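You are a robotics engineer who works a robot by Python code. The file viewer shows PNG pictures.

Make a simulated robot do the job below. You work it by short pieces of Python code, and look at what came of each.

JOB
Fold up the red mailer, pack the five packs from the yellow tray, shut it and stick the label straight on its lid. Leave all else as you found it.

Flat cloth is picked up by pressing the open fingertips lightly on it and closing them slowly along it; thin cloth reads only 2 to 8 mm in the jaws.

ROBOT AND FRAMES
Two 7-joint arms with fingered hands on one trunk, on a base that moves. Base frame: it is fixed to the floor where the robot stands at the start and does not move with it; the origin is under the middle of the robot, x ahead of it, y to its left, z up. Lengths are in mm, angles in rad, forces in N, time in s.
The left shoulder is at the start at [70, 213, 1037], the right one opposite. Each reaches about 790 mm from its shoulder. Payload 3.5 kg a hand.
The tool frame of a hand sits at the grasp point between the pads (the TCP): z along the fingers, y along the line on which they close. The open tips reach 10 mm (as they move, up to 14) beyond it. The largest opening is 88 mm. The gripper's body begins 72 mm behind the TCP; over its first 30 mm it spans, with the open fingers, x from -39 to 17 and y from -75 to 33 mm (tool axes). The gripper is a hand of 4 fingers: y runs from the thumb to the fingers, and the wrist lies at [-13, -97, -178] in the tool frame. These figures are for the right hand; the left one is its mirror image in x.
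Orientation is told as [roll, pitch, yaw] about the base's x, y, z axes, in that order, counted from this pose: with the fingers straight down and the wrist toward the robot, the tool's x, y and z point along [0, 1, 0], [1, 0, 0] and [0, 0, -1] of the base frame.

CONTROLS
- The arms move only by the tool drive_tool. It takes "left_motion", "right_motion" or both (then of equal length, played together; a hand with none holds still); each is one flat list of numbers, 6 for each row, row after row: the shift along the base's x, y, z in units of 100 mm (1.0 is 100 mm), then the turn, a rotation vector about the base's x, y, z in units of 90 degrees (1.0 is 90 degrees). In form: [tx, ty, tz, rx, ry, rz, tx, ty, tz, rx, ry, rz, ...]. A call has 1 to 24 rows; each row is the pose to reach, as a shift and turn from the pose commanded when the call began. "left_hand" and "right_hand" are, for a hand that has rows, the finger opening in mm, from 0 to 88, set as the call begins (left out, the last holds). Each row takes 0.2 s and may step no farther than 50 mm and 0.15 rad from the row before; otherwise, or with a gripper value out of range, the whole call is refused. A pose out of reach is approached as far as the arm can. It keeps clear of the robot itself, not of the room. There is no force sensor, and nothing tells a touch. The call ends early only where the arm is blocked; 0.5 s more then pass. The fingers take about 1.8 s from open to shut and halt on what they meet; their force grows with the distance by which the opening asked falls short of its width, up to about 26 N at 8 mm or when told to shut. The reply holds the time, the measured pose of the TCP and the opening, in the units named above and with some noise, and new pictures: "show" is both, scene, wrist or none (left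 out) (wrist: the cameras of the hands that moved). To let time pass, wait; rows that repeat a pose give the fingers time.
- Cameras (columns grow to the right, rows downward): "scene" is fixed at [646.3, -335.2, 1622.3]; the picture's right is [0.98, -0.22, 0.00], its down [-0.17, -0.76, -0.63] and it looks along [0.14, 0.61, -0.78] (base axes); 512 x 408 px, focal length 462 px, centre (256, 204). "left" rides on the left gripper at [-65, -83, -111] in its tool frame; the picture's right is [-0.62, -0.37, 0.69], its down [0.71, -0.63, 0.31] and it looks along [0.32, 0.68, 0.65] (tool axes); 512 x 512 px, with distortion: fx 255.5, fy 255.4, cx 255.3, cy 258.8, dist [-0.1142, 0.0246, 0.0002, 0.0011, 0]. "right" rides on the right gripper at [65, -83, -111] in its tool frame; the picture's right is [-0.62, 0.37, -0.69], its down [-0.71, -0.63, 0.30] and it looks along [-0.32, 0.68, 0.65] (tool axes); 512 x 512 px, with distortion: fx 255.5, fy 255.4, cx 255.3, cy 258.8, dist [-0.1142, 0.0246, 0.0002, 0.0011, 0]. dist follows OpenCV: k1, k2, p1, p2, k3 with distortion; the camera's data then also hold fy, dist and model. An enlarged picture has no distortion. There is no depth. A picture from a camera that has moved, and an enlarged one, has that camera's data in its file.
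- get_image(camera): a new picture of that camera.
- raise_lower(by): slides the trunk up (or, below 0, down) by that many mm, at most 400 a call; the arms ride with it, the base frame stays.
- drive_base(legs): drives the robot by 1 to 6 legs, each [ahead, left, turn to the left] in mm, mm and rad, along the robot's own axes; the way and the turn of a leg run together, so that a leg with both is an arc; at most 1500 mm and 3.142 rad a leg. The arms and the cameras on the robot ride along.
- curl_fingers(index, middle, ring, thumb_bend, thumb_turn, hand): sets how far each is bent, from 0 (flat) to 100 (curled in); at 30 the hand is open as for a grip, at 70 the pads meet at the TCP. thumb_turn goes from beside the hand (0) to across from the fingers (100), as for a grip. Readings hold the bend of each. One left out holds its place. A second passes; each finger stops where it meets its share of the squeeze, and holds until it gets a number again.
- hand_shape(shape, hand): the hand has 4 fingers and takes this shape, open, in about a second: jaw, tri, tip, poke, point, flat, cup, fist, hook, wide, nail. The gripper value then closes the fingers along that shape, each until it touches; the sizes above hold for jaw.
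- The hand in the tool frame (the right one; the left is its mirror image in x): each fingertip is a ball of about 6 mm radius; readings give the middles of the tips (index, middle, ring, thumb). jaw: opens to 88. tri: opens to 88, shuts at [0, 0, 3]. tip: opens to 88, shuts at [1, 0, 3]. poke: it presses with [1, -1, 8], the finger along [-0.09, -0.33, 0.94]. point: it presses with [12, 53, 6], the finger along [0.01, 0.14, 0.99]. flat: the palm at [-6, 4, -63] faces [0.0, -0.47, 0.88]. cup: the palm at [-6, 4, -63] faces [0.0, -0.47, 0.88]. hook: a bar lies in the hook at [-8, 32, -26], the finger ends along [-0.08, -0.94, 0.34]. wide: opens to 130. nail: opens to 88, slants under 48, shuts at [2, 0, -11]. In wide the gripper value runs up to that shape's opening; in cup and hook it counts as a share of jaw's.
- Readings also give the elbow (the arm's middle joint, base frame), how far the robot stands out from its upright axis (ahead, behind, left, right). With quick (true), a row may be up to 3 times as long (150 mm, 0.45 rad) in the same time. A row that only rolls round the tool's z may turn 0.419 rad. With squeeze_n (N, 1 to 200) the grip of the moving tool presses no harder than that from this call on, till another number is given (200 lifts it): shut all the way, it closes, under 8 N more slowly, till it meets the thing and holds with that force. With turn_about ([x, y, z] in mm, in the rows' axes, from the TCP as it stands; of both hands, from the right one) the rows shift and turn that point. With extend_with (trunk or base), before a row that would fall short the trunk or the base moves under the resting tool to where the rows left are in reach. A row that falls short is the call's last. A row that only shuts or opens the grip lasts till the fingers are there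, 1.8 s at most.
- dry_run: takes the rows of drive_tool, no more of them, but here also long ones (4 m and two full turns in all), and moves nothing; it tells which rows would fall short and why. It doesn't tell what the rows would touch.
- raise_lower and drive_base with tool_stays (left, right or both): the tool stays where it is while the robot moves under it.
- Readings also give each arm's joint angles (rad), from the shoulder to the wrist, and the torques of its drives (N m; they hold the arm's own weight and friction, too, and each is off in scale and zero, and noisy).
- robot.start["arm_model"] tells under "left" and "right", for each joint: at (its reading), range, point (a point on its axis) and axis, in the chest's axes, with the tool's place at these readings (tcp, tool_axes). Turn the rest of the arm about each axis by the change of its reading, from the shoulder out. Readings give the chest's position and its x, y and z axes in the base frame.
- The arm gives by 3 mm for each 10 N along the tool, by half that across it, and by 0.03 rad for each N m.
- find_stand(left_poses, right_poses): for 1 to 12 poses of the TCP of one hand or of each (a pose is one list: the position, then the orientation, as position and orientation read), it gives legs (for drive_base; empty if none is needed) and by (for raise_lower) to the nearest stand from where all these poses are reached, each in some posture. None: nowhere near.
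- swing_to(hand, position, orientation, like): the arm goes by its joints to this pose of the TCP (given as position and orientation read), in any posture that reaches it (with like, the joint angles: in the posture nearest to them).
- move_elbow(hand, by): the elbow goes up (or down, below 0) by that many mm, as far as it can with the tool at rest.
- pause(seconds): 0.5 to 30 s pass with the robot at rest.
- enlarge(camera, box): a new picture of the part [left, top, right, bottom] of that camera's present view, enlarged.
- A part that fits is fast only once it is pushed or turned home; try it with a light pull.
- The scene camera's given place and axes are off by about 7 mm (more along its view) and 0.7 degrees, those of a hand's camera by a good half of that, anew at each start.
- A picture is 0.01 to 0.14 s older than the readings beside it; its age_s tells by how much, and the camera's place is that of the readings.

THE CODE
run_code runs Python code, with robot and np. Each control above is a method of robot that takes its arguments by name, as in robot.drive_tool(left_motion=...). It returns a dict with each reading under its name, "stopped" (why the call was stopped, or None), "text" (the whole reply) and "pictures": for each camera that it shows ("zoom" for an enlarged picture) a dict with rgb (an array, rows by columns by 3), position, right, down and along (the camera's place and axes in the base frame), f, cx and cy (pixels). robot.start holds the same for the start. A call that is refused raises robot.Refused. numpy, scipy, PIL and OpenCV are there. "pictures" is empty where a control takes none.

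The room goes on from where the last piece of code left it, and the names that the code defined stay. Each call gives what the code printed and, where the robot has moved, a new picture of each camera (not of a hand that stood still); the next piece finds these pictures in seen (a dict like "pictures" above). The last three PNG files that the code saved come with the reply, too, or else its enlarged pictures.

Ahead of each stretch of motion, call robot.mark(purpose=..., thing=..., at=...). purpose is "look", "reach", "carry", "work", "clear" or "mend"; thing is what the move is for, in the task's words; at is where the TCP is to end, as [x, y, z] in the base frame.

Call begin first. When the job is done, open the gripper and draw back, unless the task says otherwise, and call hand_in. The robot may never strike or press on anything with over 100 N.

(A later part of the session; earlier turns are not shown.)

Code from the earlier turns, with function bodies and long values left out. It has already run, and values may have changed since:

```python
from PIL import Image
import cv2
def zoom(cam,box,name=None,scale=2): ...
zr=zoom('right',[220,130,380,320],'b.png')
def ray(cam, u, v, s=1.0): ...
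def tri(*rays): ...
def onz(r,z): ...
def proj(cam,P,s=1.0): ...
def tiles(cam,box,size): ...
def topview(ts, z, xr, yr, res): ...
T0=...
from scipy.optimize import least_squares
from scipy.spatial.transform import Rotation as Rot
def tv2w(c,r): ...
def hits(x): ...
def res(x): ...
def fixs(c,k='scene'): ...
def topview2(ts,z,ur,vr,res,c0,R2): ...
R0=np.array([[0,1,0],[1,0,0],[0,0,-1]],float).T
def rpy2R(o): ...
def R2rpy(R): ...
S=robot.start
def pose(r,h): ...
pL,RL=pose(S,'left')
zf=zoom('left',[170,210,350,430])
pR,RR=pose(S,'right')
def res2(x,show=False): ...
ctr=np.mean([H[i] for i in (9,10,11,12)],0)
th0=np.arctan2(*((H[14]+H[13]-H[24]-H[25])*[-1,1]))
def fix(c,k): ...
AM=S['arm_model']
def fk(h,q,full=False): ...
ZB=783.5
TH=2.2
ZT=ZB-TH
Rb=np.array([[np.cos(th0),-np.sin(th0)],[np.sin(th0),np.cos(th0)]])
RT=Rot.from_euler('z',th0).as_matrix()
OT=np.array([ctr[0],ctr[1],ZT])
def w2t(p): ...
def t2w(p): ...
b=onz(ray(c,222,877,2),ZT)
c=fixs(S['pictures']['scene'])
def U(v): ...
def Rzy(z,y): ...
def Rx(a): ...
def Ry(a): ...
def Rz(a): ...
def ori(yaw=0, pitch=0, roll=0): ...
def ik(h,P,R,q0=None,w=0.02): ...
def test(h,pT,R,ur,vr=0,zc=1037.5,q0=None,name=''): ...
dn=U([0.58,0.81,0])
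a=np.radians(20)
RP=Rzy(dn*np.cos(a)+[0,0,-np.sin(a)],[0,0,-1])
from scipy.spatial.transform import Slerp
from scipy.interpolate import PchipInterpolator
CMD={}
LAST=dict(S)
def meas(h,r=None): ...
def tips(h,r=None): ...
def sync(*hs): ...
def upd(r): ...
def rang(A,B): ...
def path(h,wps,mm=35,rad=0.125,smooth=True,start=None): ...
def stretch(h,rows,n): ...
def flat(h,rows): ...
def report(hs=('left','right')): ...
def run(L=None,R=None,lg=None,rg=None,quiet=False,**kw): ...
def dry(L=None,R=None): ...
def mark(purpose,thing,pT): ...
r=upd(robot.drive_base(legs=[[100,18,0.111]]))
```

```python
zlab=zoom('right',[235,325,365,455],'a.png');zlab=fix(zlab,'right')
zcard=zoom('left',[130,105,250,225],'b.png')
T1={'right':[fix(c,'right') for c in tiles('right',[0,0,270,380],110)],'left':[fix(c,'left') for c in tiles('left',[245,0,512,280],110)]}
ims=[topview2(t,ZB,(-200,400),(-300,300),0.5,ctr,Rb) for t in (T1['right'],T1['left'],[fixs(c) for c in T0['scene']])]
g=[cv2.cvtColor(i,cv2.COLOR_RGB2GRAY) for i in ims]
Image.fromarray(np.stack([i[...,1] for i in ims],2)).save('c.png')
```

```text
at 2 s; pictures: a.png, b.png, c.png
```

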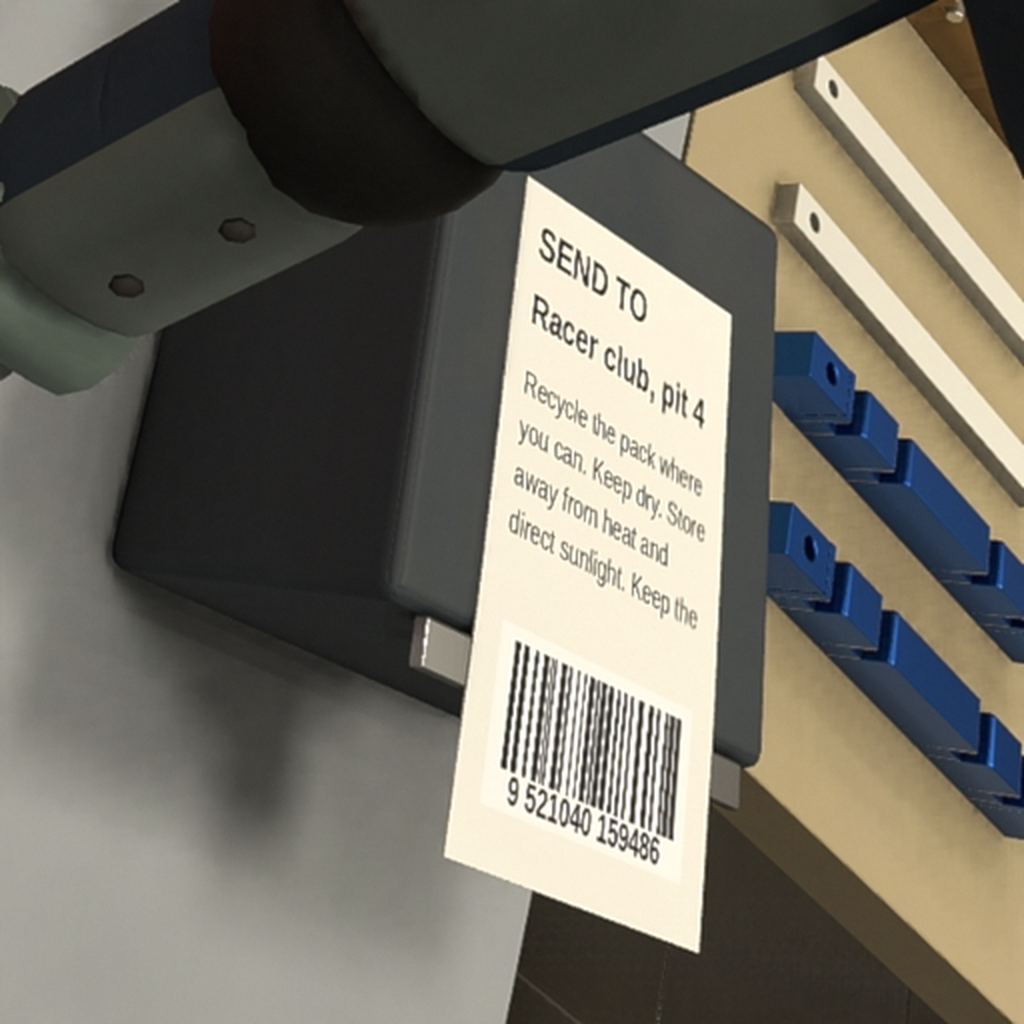

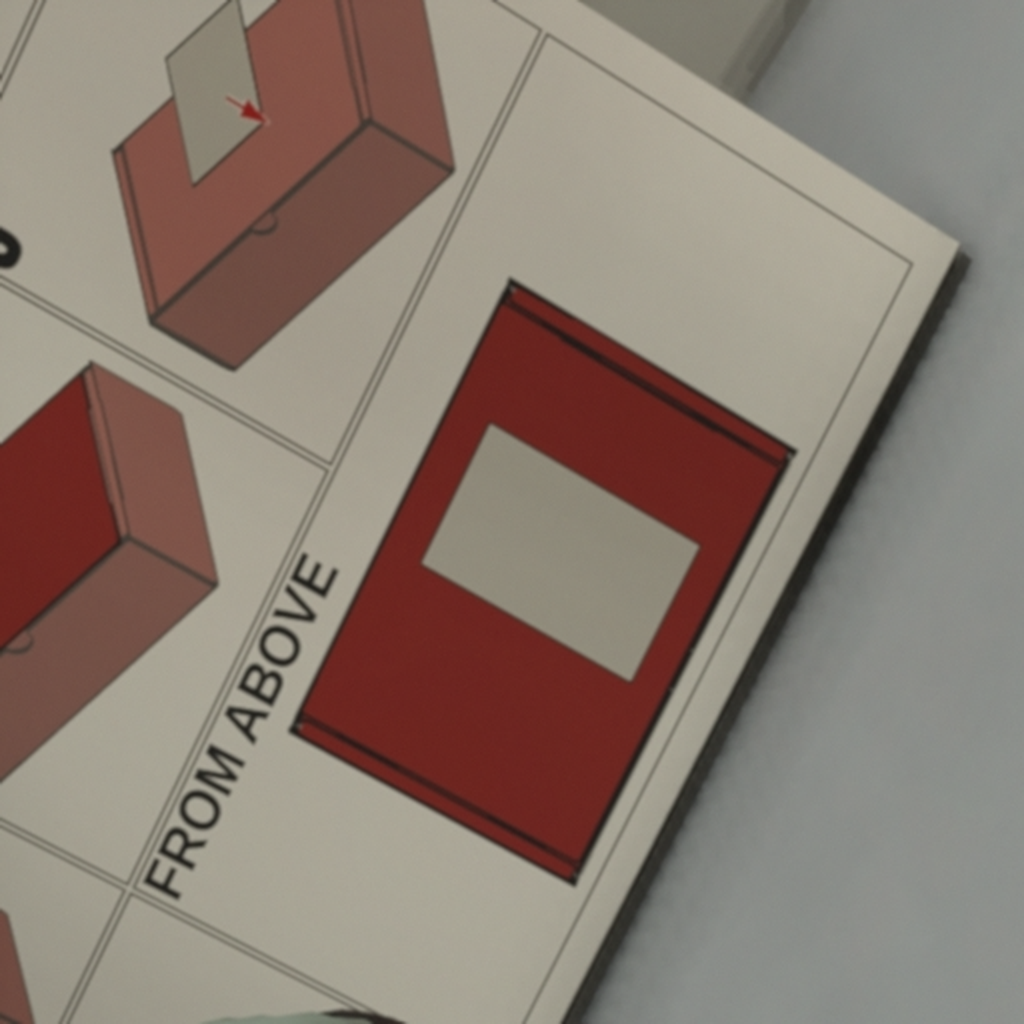

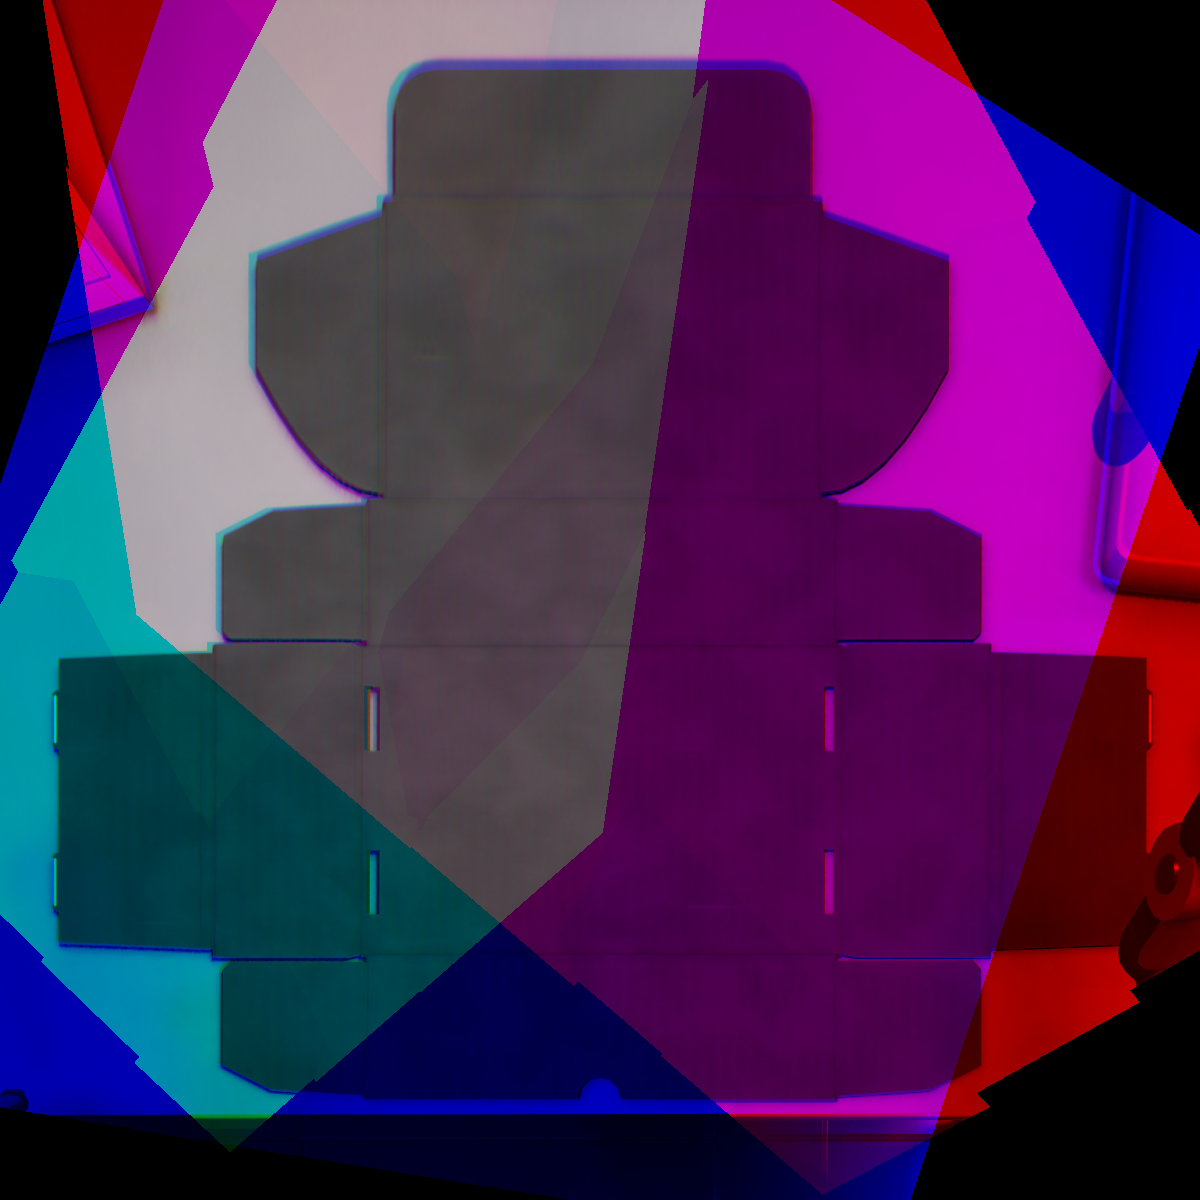

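```python
for zc_ in (1090,1130):
    print(zc_)
    for yaw in (30,45,60):
        R3=ori(yaw,0);q=test('right',np.array([-245,-70,-8])-R3@[-9,90,-15],R3,-600,zc=zc_,name='front%d'%yaw)
    R3=ori(30,0);test('right',np.array([-175,-175,-8])-R3@[-9,90,-15],R3,-600,zc=zc_,name='sidelift')
    q=test('right',np.array([80,-156,8])-RP@[5,49,2],RP,-600,zc=zc_,name='nail')
    test('left',[-10,0,9],ori(-10),-600,zc=zc_,name='hold0')
    test('left',[-115,0,9],ori(-10),-600,zc=zc_,name='hold1')
```

```text
1090
front30    e28.0 a3.0 m0.00 [1.95, -0.22, -0.08, 2.51, -0.75, 1.03, -0.88] elb [-254.3 -152.   390.3] wr [-376.5 -162.6  138.1]
front45    e11.8 a2.1 m0.00 [1.97, 0.21, -0.13, 2.51, -0.81, 0.7, -1.53] elb [-256.9 -279.1  395.5] wr [-359.6 -208.1  147.2]
front60    e0.0 a0.0 m0.05 [2.09, 0.43, -0.07, 2.46, -0.55, 0.42, -1.69] elb [-287.  -338.3  418. ] wr [-335.2 -233.6  154.9]
sidelift   e0.0 a0.0 m0.08 [2.15, 0.56, -0.19, 2.43, -0.55, 0.6, -1.38] elb [-310.7 -373.8  422.4] wr [-334.9 -271.6  154.9]
nail       e0.0 a0.0 m0.79 [1.77, 0.39, 0.75, 1.02, 0.32, -0.56, 1.69] elb [-253.7 -307.   344.2] wr [  -3.7 -242.5  206.6]
hold0      e0.0 a0.0 m0.28 [1.95, -0.12, 0.58, 1.4, 0.48, 0.11, -0.12] elb [-254.1  160.1  395.7] wr [-103.2   29.2  186.8]
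hold1      e0.0 a0.0 m0.30 [2.07, -0.11, 0.68, 1.86, 0.63, 0.38, 0.12] elb [-266.9  163.4  430.9] wr [-208.2   29.2  186.8]
1130
front30    e0.0 a0.0 m0.00 [1.5, 0.52, 0.26, 2.51, -0.97, 1.15, -1.97] elb [-275.9 -353.7  302.2] wr [-404.9 -166.6  154.9]
front45    e0.0 a0.0 m0.05 [1.78, 0.46, 0.06, 2.46, -0.68, 0.8, -1.72] elb [-268.  -343.7  377.1] wr [-374.5 -204.7  154.9]
front60    e0.0 a0.0 m0.16 [1.91, 0.4, -0.06, 2.35, -0.64, 0.46, -1.74] elb [-268.5 -331.   413.8] wr [-335.2 -233.6  154.9]
sidelift   e0.0 a0.0 m0.18 [1.96, 0.52, -0.16, 2.33, -0.67, 0.65, -1.43] elb [-287.7 -365.1  418.2] wr [-334.9 -271.6  154.9]
nail       e0.0 a0.0 m0.77 [1.66, 0.37, 0.77, 0.94, 0.29, -0.55, 1.66] elb [-249.6 -300.9  355. ] wr [  -3.7 -242.5  206.6]
hold0      e0.0 a0.0 m0.27 [1.84, -0.13, 0.57, 1.33, 0.48, 0.17, -0.16] elb [-246.1  158.8  402.4] wr [-103.2   29.2  186.8]
hold1      e0.0 a0.0 m0.31 [1.93, -0.09, 0.68, 1.79, 0.65, 0.46, 0.07] elb [-251.8  166.5  431.8] wr [-208.2   29.2  186.8]
at 2 s; pictures: none, as the robot has not moved
```

```python
mark('reach','red mailer',[-10,0,20])
r=upd(robot.raise_lower(by=95,tool_stays='both'));print(r['stopped'],r['chest position']);sync();report()
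RH=ori(-10)
Lp=path('left',[([-40,120,75],ori(-8)),([-10,0,22],RH)])
RPn=Rot.from_rotvec(dn*np.radians(8)).as_matrix()@RP
print('index lower by',(RPn@[-9,50,3])[2]-(RPn@[5,49,2])[2],'rot',np.degrees(rang(RPn,R0)))
pre=np.array([62,-180,45])-RPn@[5,49,2]
Rp=path('right',[(pre,RPn)])
dry(L=Lp,R=Rp)
```

```text
None [101.6, 24.3, 1131.5]
left p [-121.5  295.8   92.5] err [0. 0. 0.] aerr 0.0 w 87.7 q [2.38, 0.09, -0.38, 2.14, -0.38, 0.37, -0.3]
   tips [[-72.5, 290.2, 90.7], [-72.1, 304.6, 89.7], [-71.0, 319.0, 92.8], [-171.1, 296.0, 91.1]] bend [30.0, 30.0, 30.0, 30.0, 97.0]
right p [ -87.5 -171.7  188.9] err [0. 0. 0.] aerr 0.0 w 87.8 q [2.67, -0.08, 0.05, 2.1, 0.01, 0.07, 0.1]
   tips [[-38.5, -166.3, 186.8], [-37.6, -181.0, 185.3], [-37.9, -194.8, 188.8], [-138.1, -171.9, 187.8]] bend [30.0, 30.0, 30.0, 30.0, 97.0]
index lower by 0.6791841898427222 rot 140.50142950620443
20 rows: every row is in reach
left fingertips at the last pose, as now bent (base frame): [[733.0, 80.0, 803.0], [735.0, 94.0, 802.0], [735.0, 107.0, 805.0], [634.0, 91.0, 804.0]]
right fingertips at the last pose, as now bent (base frame): [[776.0, -82.0, 828.0], [764.0, -74.0, 828.0], [750.0, -70.0, 831.0], [799.0, -57.0, 921.0]]
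at 4 s; pictures: scene
```

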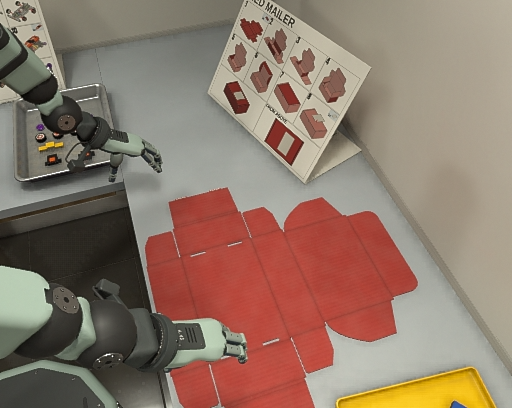

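```python
r=run(L=Lp,R=Rp,lg=40)
print(LAST['left_fingertips'],LAST['left_joint torques'],LAST['chest position'])
```

```text
left p [-12.8  -1.1  24.1] err [-2.8 -1.1  2.1] aerr 0.3 w 40.7 q [1.95, -0.22, 0.44, 1.41, 0.38, 0.13, -0.0]
   tips [[12.8, -10.5, 21.5], [14.2, 3.1, 20.9], [17.7, 16.5, 25.3], [-39.8, 3.1, 22.5]] bend [52.0, 52.0, 52.0, 51.0, 100.0]
right p [  69.7 -168.2   93. ] err [-2.2  0.6  1. ] aerr 0.2 w 87.8 q [1.8, 0.44, 0.65, 1.03, 0.2, -0.73, 1.8]
   tips [[60.1, -179.8, 46.0], [48.7, -170.4, 46.7], [35.9, -165.1, 50.1], [85.8, -156.7, 139.6]] bend [30.0, 30.0, 30.0, 30.0, 97.0]
[[-5.0, 26.8, 2.6], [8.7, 25.9, 3.2], [22.5, 27.1, -1.2], [-0.4, -27.3, 1.6]] [16.26, 1.77, 1.85, -4.06, 0.15, 0.4, 0.03] [104.5, 23.0, 1129.8]
at 9 s; pictures: scene, right, left
```

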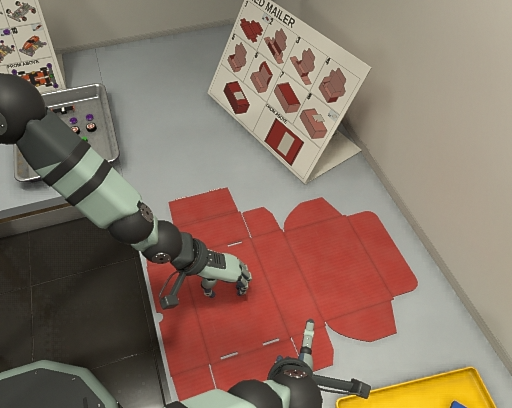

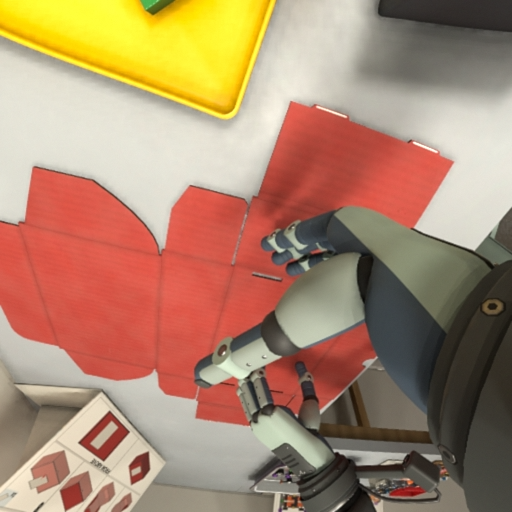

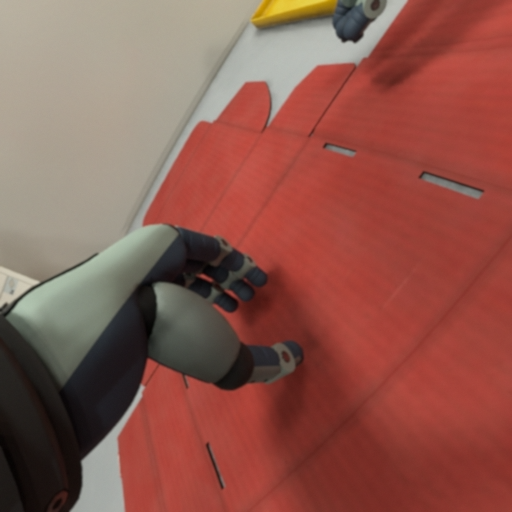

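```python
sync()
p,R=CMD['left']
mark('work','red mailer',[-12,0,8])
r=run(L=path('left',[(p+[0,1,-10],R),(p+[0,1,-16],R)],mm=6))
print(LAST['left_fingertips'],LAST['left_joint torques'],LAST['chest position'])
```

```text
left p [-11.3   0.2  12.7] err [1.5 0.3 4.6] aerr 0.5 w 40.9 q [1.91, -0.22, 0.42, 1.38, 0.37, 0.15, -0.01]
   tips [[14.2, -9.4, 10.2], [15.7, 4.3, 9.6], [19.3, 17.6, 14.0], [-38.3, 4.7, 11.0]] bend [52.0, 52.0, 52.0, 50.0, 100.0]
[[-5.0, 26.8, 2.6], [8.7, 25.9, 3.2], [22.5, 27.1, -1.2], [-0.4, -27.3, 1.6]] [13.36, 1.22, 1.14, -1.94, 0.01, -0.16, -0.05] [103.5, 22.9, 1132.1]
at 10 s; pictures: scene, left
```

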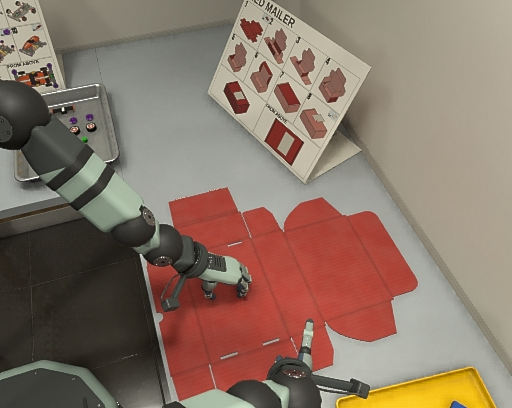

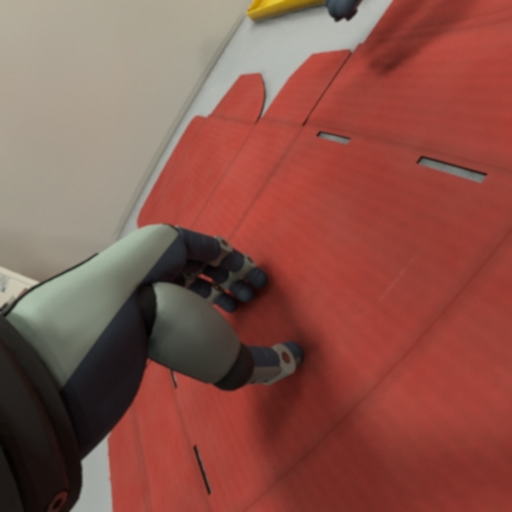

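```python
p,R=CMD['left']
mark('work','red mailer',p+[-105,0,0])
r=run(L=path('left',[(p+[-105,0,0],R)],mm=17))
print(LAST['left_joint torques'])
```

```text
left p [-114.     1.1   10.5] err [3.8 1.2 2.4] aerr 0.5 w 43.6 q [2.01, -0.19, 0.57, 1.83, 0.56, 0.45, 0.17]
   tips [[-90.8, -8.4, 7.8], [-85.4, 5.1, 7.7], [-83.4, 18.5, 11.9], [-143.3, 6.5, 8.7]] bend [53.0, 51.0, 52.0, 50.0, 100.0]
[12.15, 0.85, 2.35, -0.88, 0.22, -0.25, 0.03]
at 12 s; pictures: scene, left
```

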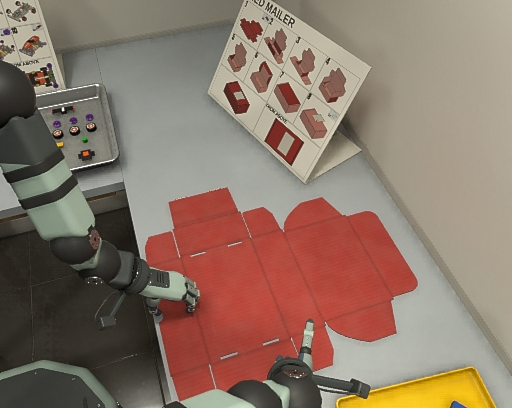

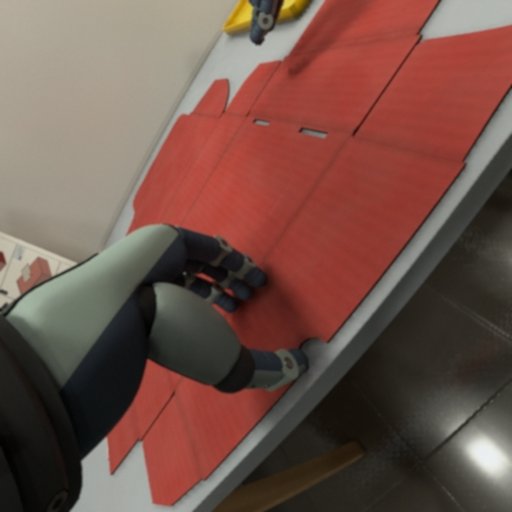

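```python
p,R=CMD['left']
mark('mend','red mailer',p+[105,0,12])
run(L=path('left',[(p+[0,0,13],R)],mm=13))
r=upd(robot.drive_base(legs=[[103,0,0]]));print(r['stopped'],r['robot x, y, heading'],w2t(r['chest position']));sync();report()
```

```text
left p [-115.5    0.1   20.8] err [ 2.3  0.2 -0.3] aerr 0.5 w 39.0 q [2.04, -0.18, 0.59, 1.85, 0.56, 0.43, 0.18]
   tips [[-90.4, -9.5, 17.3], [-88.6, 4.1, 17.7], [-86.3, 18.2, 21.1], [-141.8, 4.6, 19.1]] bend [52.0, 52.0, 52.0, 53.0, 100.0]
None [205.4, 34.4, 0.111] [-491.9   -0.4  348.8]
left p [-11.9  -0.1  20.9] err [0. 0. 0.] aerr 0.0 w 39.0 q [2.04, -0.18, 0.59, 1.86, 0.56, 0.43, 0.18]
   tips [[13.2, -9.8, 17.5], [15.0, 3.8, 17.9], [17.3, 17.9, 21.3], [-38.2, 4.3, 19.1]] bend [52.0, 52.0, 52.0, 53.0, 100.0]
right p [ 174.4 -169.3   93.2] err [0. 0. 0.] aerr 0.0 w 87.8 q [1.8, 0.44, 0.65, 1.03, 0.2, -0.73, 1.8]
   tips [[164.9, -180.8, 46.2], [153.6, -171.4, 46.9], [140.8, -166.1, 50.2], [190.4, -157.9, 139.9]] bend [30.0, 30.0, 30.0, 30.0, 97.0]
at 15 s; pictures: scene, right, left
```

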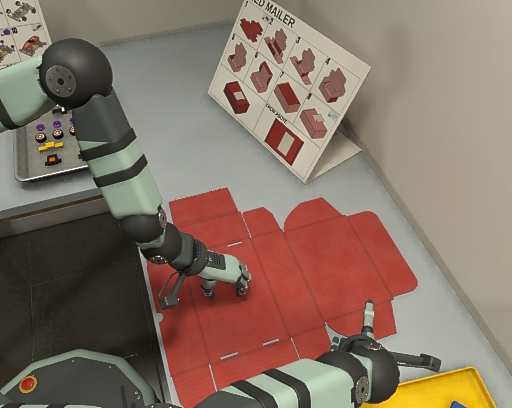

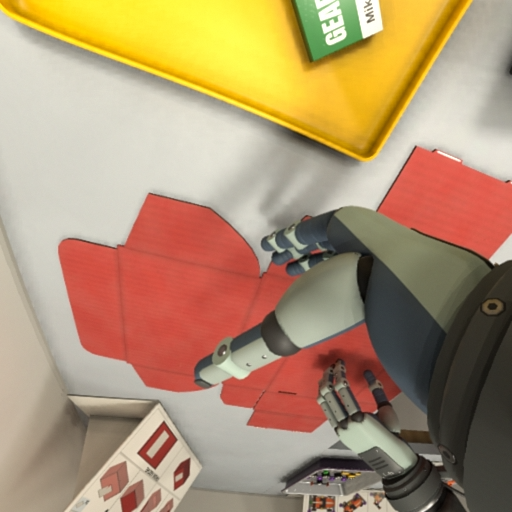

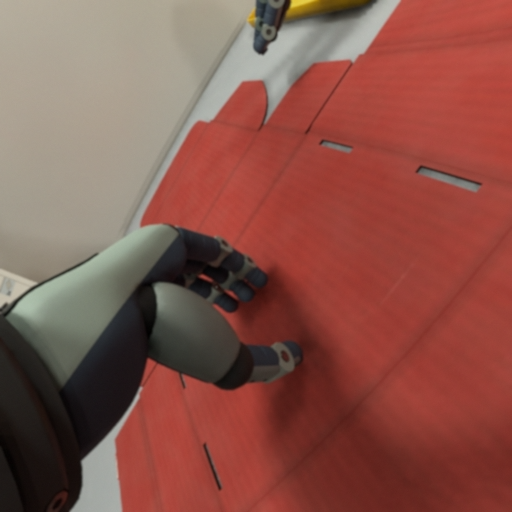

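```python
BU,BV,HW=76.5,120.7,73.2
ANG=dict(F=0,B=0,lid=0,tuck=0,dR=0,dL=0,eFR=0,eFL=0,eBR=0,eBL=0,sR=0,sL=0,tR=0,tL=0,iR=0,iL=0)
BP=[0.,0.,0.]
def hinge(p,ax,deg):
    R=Rot.from_rotvec(np.array(ax,float)*np.radians(deg)).as_matrix();M=np.eye(4);M[:3,:3]=R;p=np.array([p[0],p[1],TH/2]);M[:3,3]=p-R@p;return M
dust=[(152,109),(154.4,121),(159.3,131),(167.2,141),(178,151),(192,161),(214.5,173),(270,173),(291.5,109)]
ear=[(79.7,117.3),(79.7,186),(83.7,190),(131.7,190),(144,164.5),(147,117.3)]
tuckp=[(298.7,-105),(344,-105),(354,-102),(362,-94),(365,-84),(365,84),(362,94),(354,102),(344,105),(298.7,105)]
def frames(A=None,bp=None):
    A=dict(ANG,**(A or {}));bp=BP if bp is None else bp
    M0=np.eye(4);M0[:3,:3]=Rz(bp[2]);M0[:2,3]=bp[:2];F={'base':M0}
    F['F']=M0@hinge((-BU,0),(0,1,0),A['F']);F['B']=M0@hinge((BU,0),(0,-1,0),A['B'])
    F['lid']=F['B']@hinge((149.7,0),(0,-1,0),A['lid']);F['tuck']=F['lid']@hinge((298.7,0),(0,-1,0),A['tuck'])
    for s,n in ((1,'L'),(-1,'R')):
        F['d'+n]=F['lid']@hinge((0,s*109),(s,0,0),A['d'+n])
        F['eF'+n]=F['F']@hinge((0,s*117.3),(s,0,0),A['eF'+n]);F['eB'+n]=F['B']@hinge((0,s*117.3),(s,0,0),A['eB'+n])
        F['s'+n]=M0@hinge((0,s*BV),(s,0,0),A['s'+n]);F['t'+n]=F['s'+n]@hinge((0,s*194),(s,0,0),A['t'+n]);F['i'+n]=F['t'+n]@hinge((0,s*200.4),(s,0,0),A['i'+n])
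    return F
POLY={'base':[(-BU,-BV),(BU,-BV),(BU,BV),(-BU,BV)],'F':[(-BU,-118.3),(-BU,118.3),(-149.5,118.3),(-149.5,-118.3)],'B':[(BU,-118.3),(149.7,-118.3),(149.7,118.3),(BU,118.3)],
 'lid':[(149.7,-109.8),(298.7,-109.8),(298.7,109.8),(149.7,109.8)],'tuck':tuckp}
for s,n in ((1,'L'),(-1,'R')):
    POLY['d'+n]=[(u,s*v) for u,v in dust];POLY['eF'+n]=[(-u,s*v) for u,v in ear];POLY['eB'+n]=[(u,s*v) for u,v in ear]
    POLY['s'+n]=[(-77.7,s*BV),(77.7,s*BV),(77.7,s*194),(-77.7,s*194)];POLY['t'+n]=[(-73.5,s*194),(73.5,s*194),(73.2,s*200.4),(-73.2,s*200.4)]
    POLY['i'+n]=[(-73.2,s*200.4),(73.2,s*200.4),(70.8,s*271.6),(-70.8,s*271.6)]
def pt(panel,u,v,off=TH/2,A=None,bp=None): return (frames(A,bp)[panel]@[u,v,TH/2+off,1])[:3]
def overlay(c,name,A=None,bp=None,s=2,extra=None,panels=None):
    im=cv2.resize(c['rgb'],None,fx=s,fy=s,interpolation=cv2.INTER_CUBIC);F=frames(A,bp)
    for k,pl in POLY.items():
        if panels and k not in panels: continue
        P=np.array([(F[k]@[u,v,TH/2,1])[:3] for u,v in pl]);P=np.vstack([P,P[:1]])
        D=np.vstack([np.linspace(a,b,8) for a,b in zip(P[:-1],P[1:])]);W=t2w(D)
        dep=(W-c['position'])@c['along'];ok=dep>0.45*np.linalg.norm(W-c['position'],axis=1);uv=proj(c,W,s)
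        for i in range(len(uv)-1):
            if ok[i] and ok[i+1] and np.abs(uv[i:i+2]).max()<1e4: cv2.line(im,tuple((uv[i]*8).astype(int).tolist()),tuple((uv[i+1]*8).astype(int).tolist()),(0,255,255),1,cv2.LINE_AA,3)
    for p in (extra if extra is not None else []):
        u=proj(c,t2w(p),s)[0];cv2.circle(im,(int(u[0]),int(u[1])),4,(255,255,0),1)
    Image.fromarray(im).save(name)
def Z(cam,box,name=None): return fix(zoom(cam,box,name),cam)
def boxat(cam,pT,half):
    c=fix(robot.get_image(camera=cam)['pictures'][cam],cam);u=proj(c,t2w(pT))[0];Hh=408 if cam=='scene' else 512;hv=half*Hh/512
    x=np.clip(u[0],half,512-half);y=np.clip(u[1],hv,Hh-hv)
    return [int(x-half),int(y-hv),int(x+half),int(y+hv)]
def Zat(cam,pT,half,name=None): return Z(cam,boxat(cam,pT,half),name)
overlay(Zat('right',[185,-156,0],90),'a.png',extra=list(tips('right'))+[[185,-156,2]])
overlay(Z('scene',[130,170,430,408]),'b.png')
```

```text
at 15 s; pictures: a.png, b.png
```

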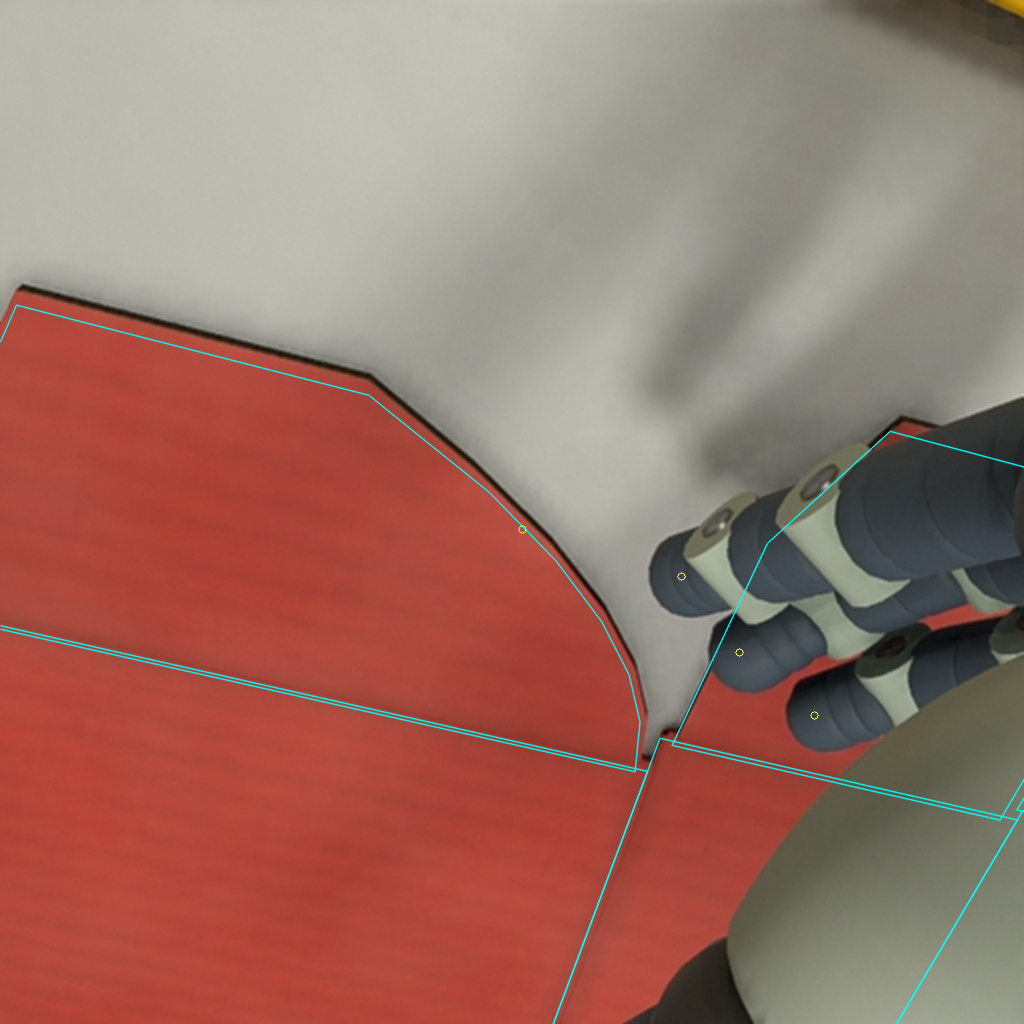

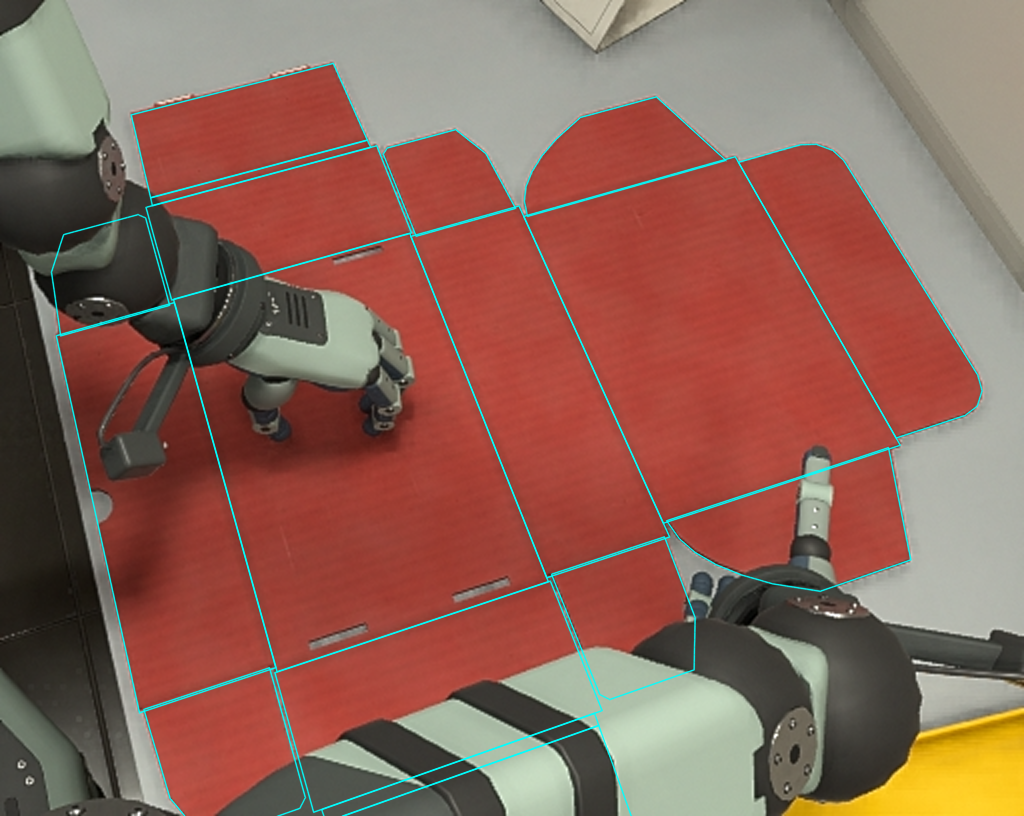

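```python
def tipoff(h,i=0): return np.array(LAST[h+'_fingertips'][i])
p,R=CMD['left']
Lp=path('left',[([-25,0,p[2]-2],R),([-25,0,p[2]-12.5],R)],mm=7)
Rn=CMD['right'][1];ti=tipoff('right')
tgt=np.array([185,-156,0])-13*dn
Rp=path('right',[(tgt+[0,0,18]-Rn@ti,Rn),(tgt+[0,0,11]-Rn@ti,Rn)],mm=12)
Rp+=path('right',[(tgt+[0,0,6.5]-Rn@ti,Rn)],mm=2.5,start=Rp[-1])
mark('reach','red mailer',Rp[-1][0])
t0=LAST['right_joint torques']
run(L=Lp,R=Rp)
print(t0,LAST['right_joint torques'],LAST['right_fingertips'],LAST['left_joint torques'])
overlay(Zat('right',tgt,45),'a.png',extra=list(tips('right')))
Zat('left',tgt,43,'b.png');
```

```text
left p [-25.5   0.4  12.3] err [-0.5  0.4  3.9] aerr 0.4 w 37.8 q [2.02, -0.2, 0.59, 1.88, 0.58, 0.48, 0.22]
   tips [[-1.1, -9.2, 7.9], [2.1, 4.8, 8.2], [3.6, 18.5, 12.9], [-52.3, 5.7, 8.7]] bend [52.0, 52.0, 52.0, 53.0, 100.0]
right p [ 186.7 -153.5   54.1] err [-0.3  1.6  0.6] aerr 0.1 w 87.8 q [1.65, 0.35, 0.67, 0.84, 0.16, -0.76, 1.8]
   tips [[177.2, -165.0, 7.1], [165.8, -155.5, 7.8], [153.0, -150.2, 11.1], [202.6, -142.0, 100.8]] bend [30.0, 30.0, 30.0, 30.0, 97.0]
[16.45, -0.27, 4.26, -3.47, -0.73, 0.02, -0.02] [16.25, -0.44, 3.79, -4.0, -0.86, -0.09, -0.03] [[5.5, 49.0, 2.0], [-9.2, 49.9, 3.5], [-23.0, 49.6, 0.0], [-0.2, -50.6, 1.3]] [10.85, 1.57, 2.23, -1.09, -0.21, -0.22, -0.04]
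at 18 s; pictures: scene, right, left, a.png, b.png
```

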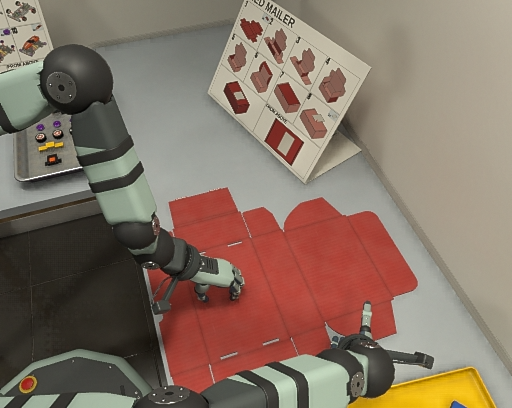

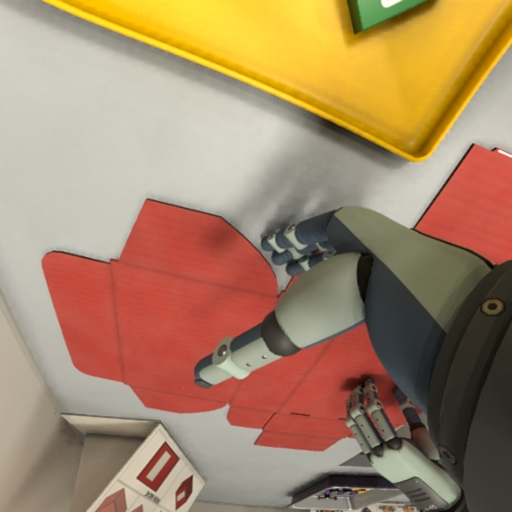

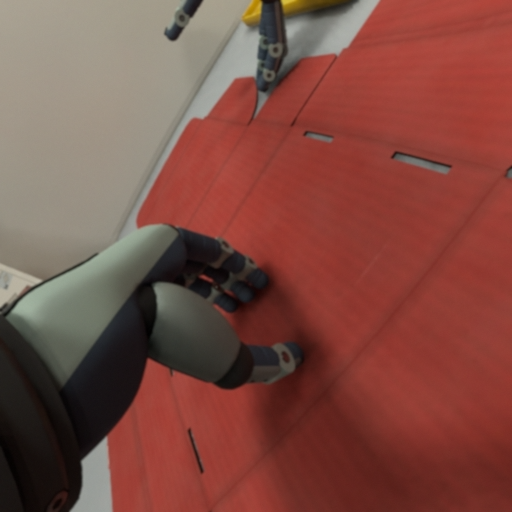

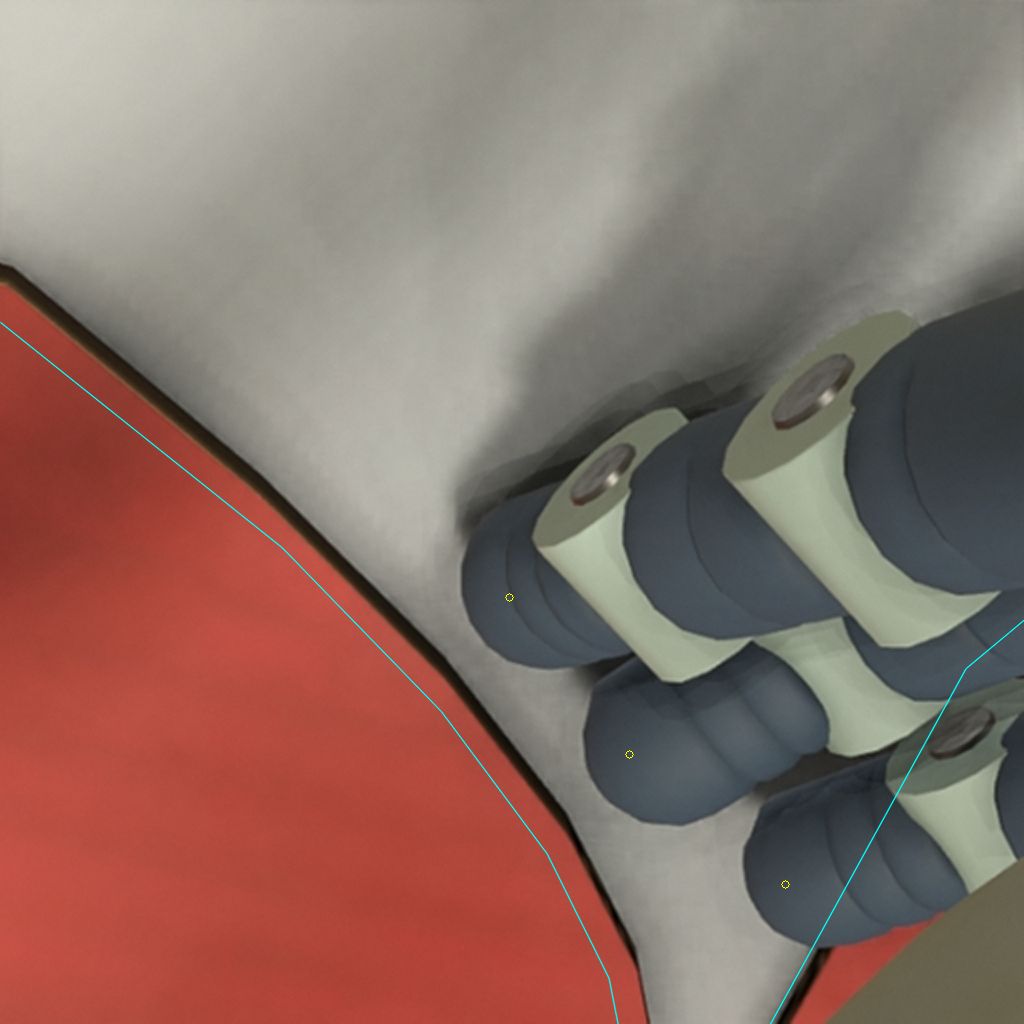

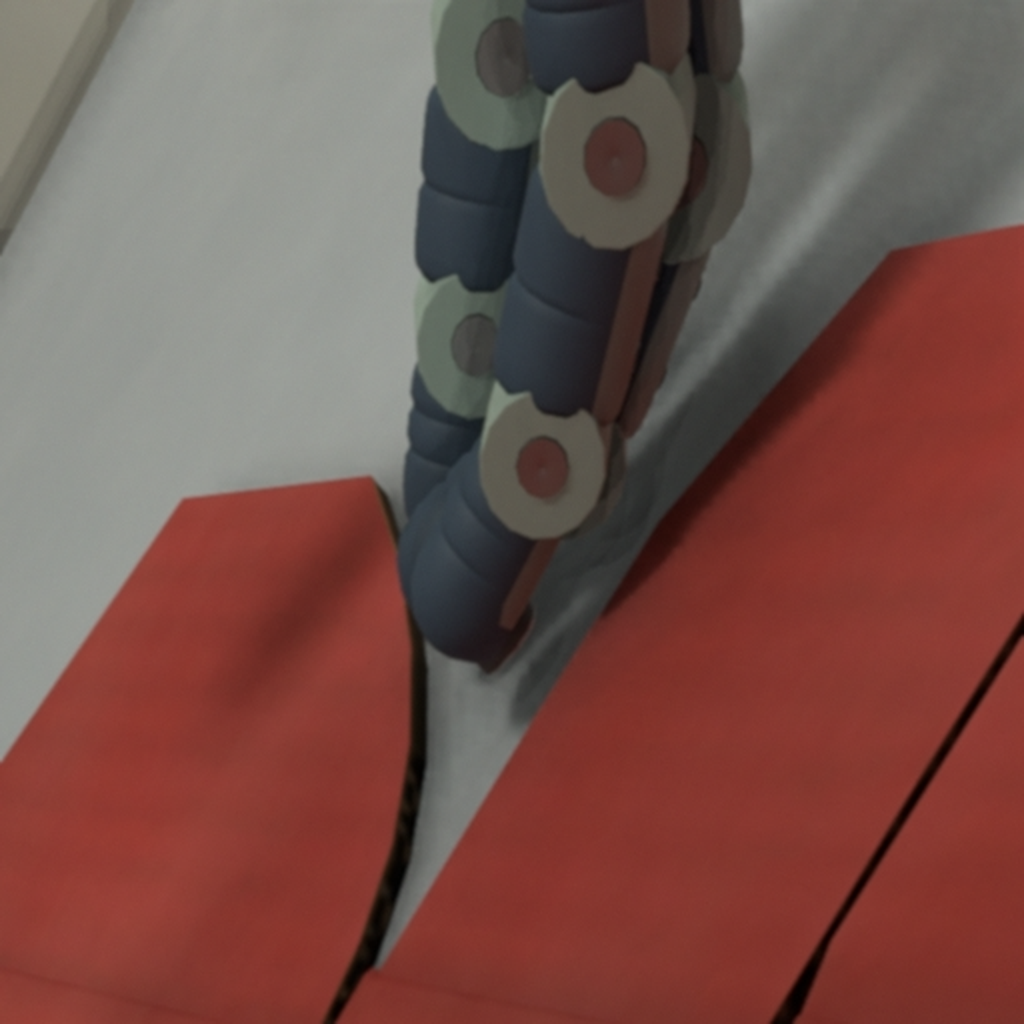

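```python
p,R=CMD['right']
Rp=path('right',[(p+[0,0,-1.8]+2*dn,R),(p+[0,0,-1.8]+15*dn,R)],mm=4,smooth=False)
mark('work','red mailer',Rp[-1][0])
run(R=Rp)
print(LAST['right_joint torques'],LAST['right_fingertips'])
Zat('right',tgt+12*dn,43,'a.png')
Zat('left',tgt+12*dn,43,'b.png');
```

```text
right p [ 195.6 -142.8   53. ] err [-0.1  0.   1.3] aerr 0.3 w 87.7 q [1.62, 0.3, 0.68, 0.75, 0.16, -0.79, 1.82]
   tips [[185.9, -154.5, 6.0], [174.3, -144.4, 7.8], [161.9, -139.6, 10.1], [211.7, -131.3, 99.6]] bend [30.0, 30.0, 30.0, 30.0, 97.0]
[16.04, -1.15, 3.47, -2.71, -0.78, 0.02, -0.02] [[5.5, 49.0, 2.0], [-9.9, 48.9, 3.4], [-23.0, 49.6, 0.0], [-0.2, -50.6, 1.3]]
at 19 s; pictures: scene, right, a.png, b.png
```

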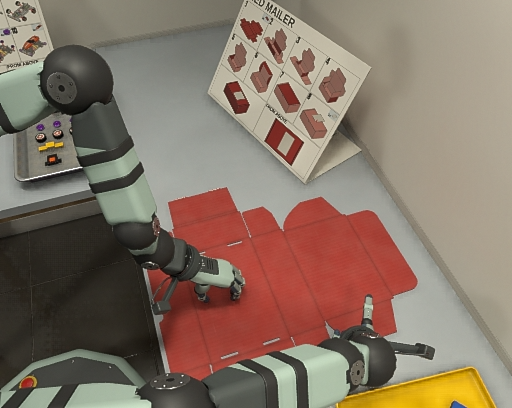

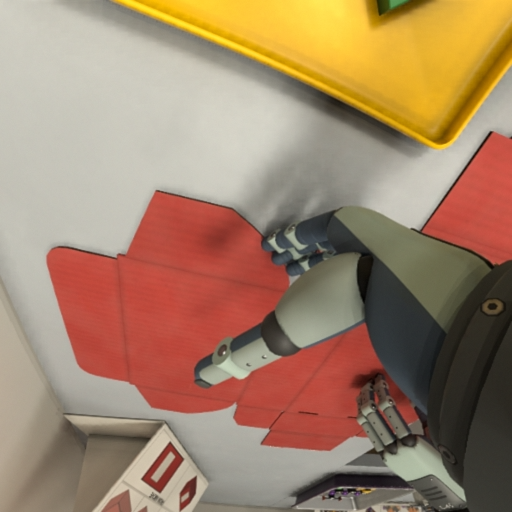

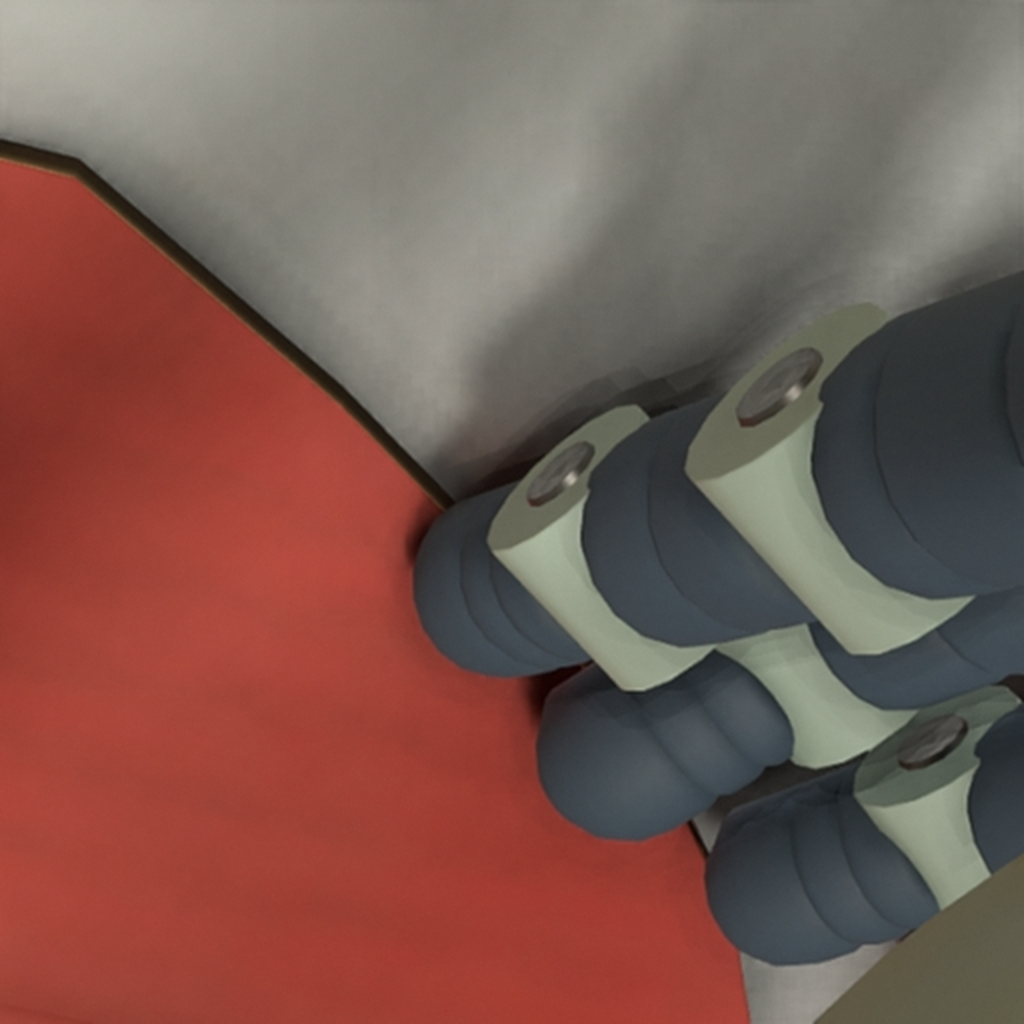

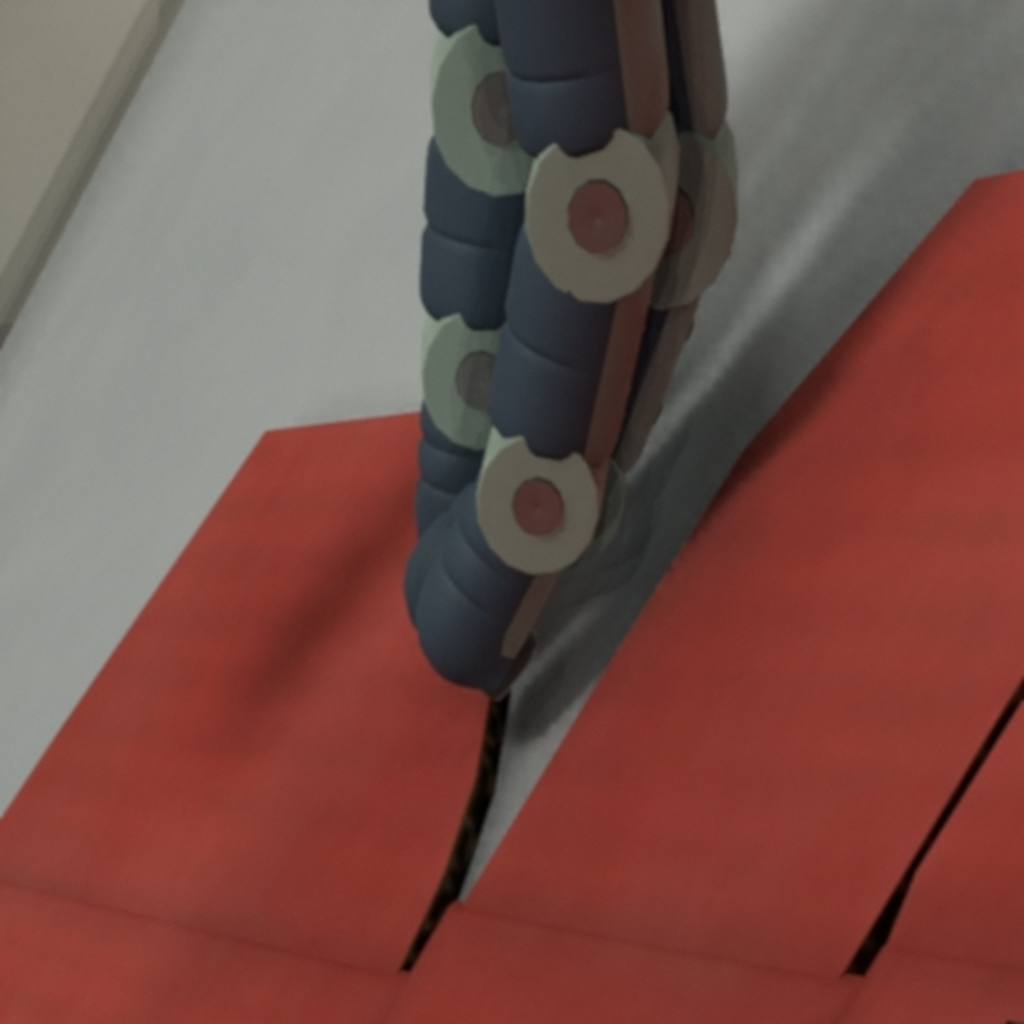

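```python
overlay(Z('scene',[280,180,440,350]),'a.png',extra=list(tips('right')))
overlay(Z('scene',[130,170,290,330]),'b.png',extra=list(tips('left')))
print(seen['scene']['position'],seen['right']['position'])
for i in range(4):
    c=robot.get_image(camera='right')['pictures']['right'];print(c['position'],np.round(c['along'],4).tolist())
```

```text
[ 646.3 -335.2 1622.3] [ 940.3 -135.3  940.7]
[ 940.3 -135.3  940.7] [-0.2011, 0.5434, -0.8151]
[ 940.3 -135.3  940.7] [-0.2011, 0.5434, -0.8151]
[ 940.3 -135.3  940.7] [-0.2011, 0.5434, -0.8151]
[ 940.3 -135.3  940.7] [-0.2011, 0.5434, -0.8151]
at 19 s; pictures: a.png, b.png
```

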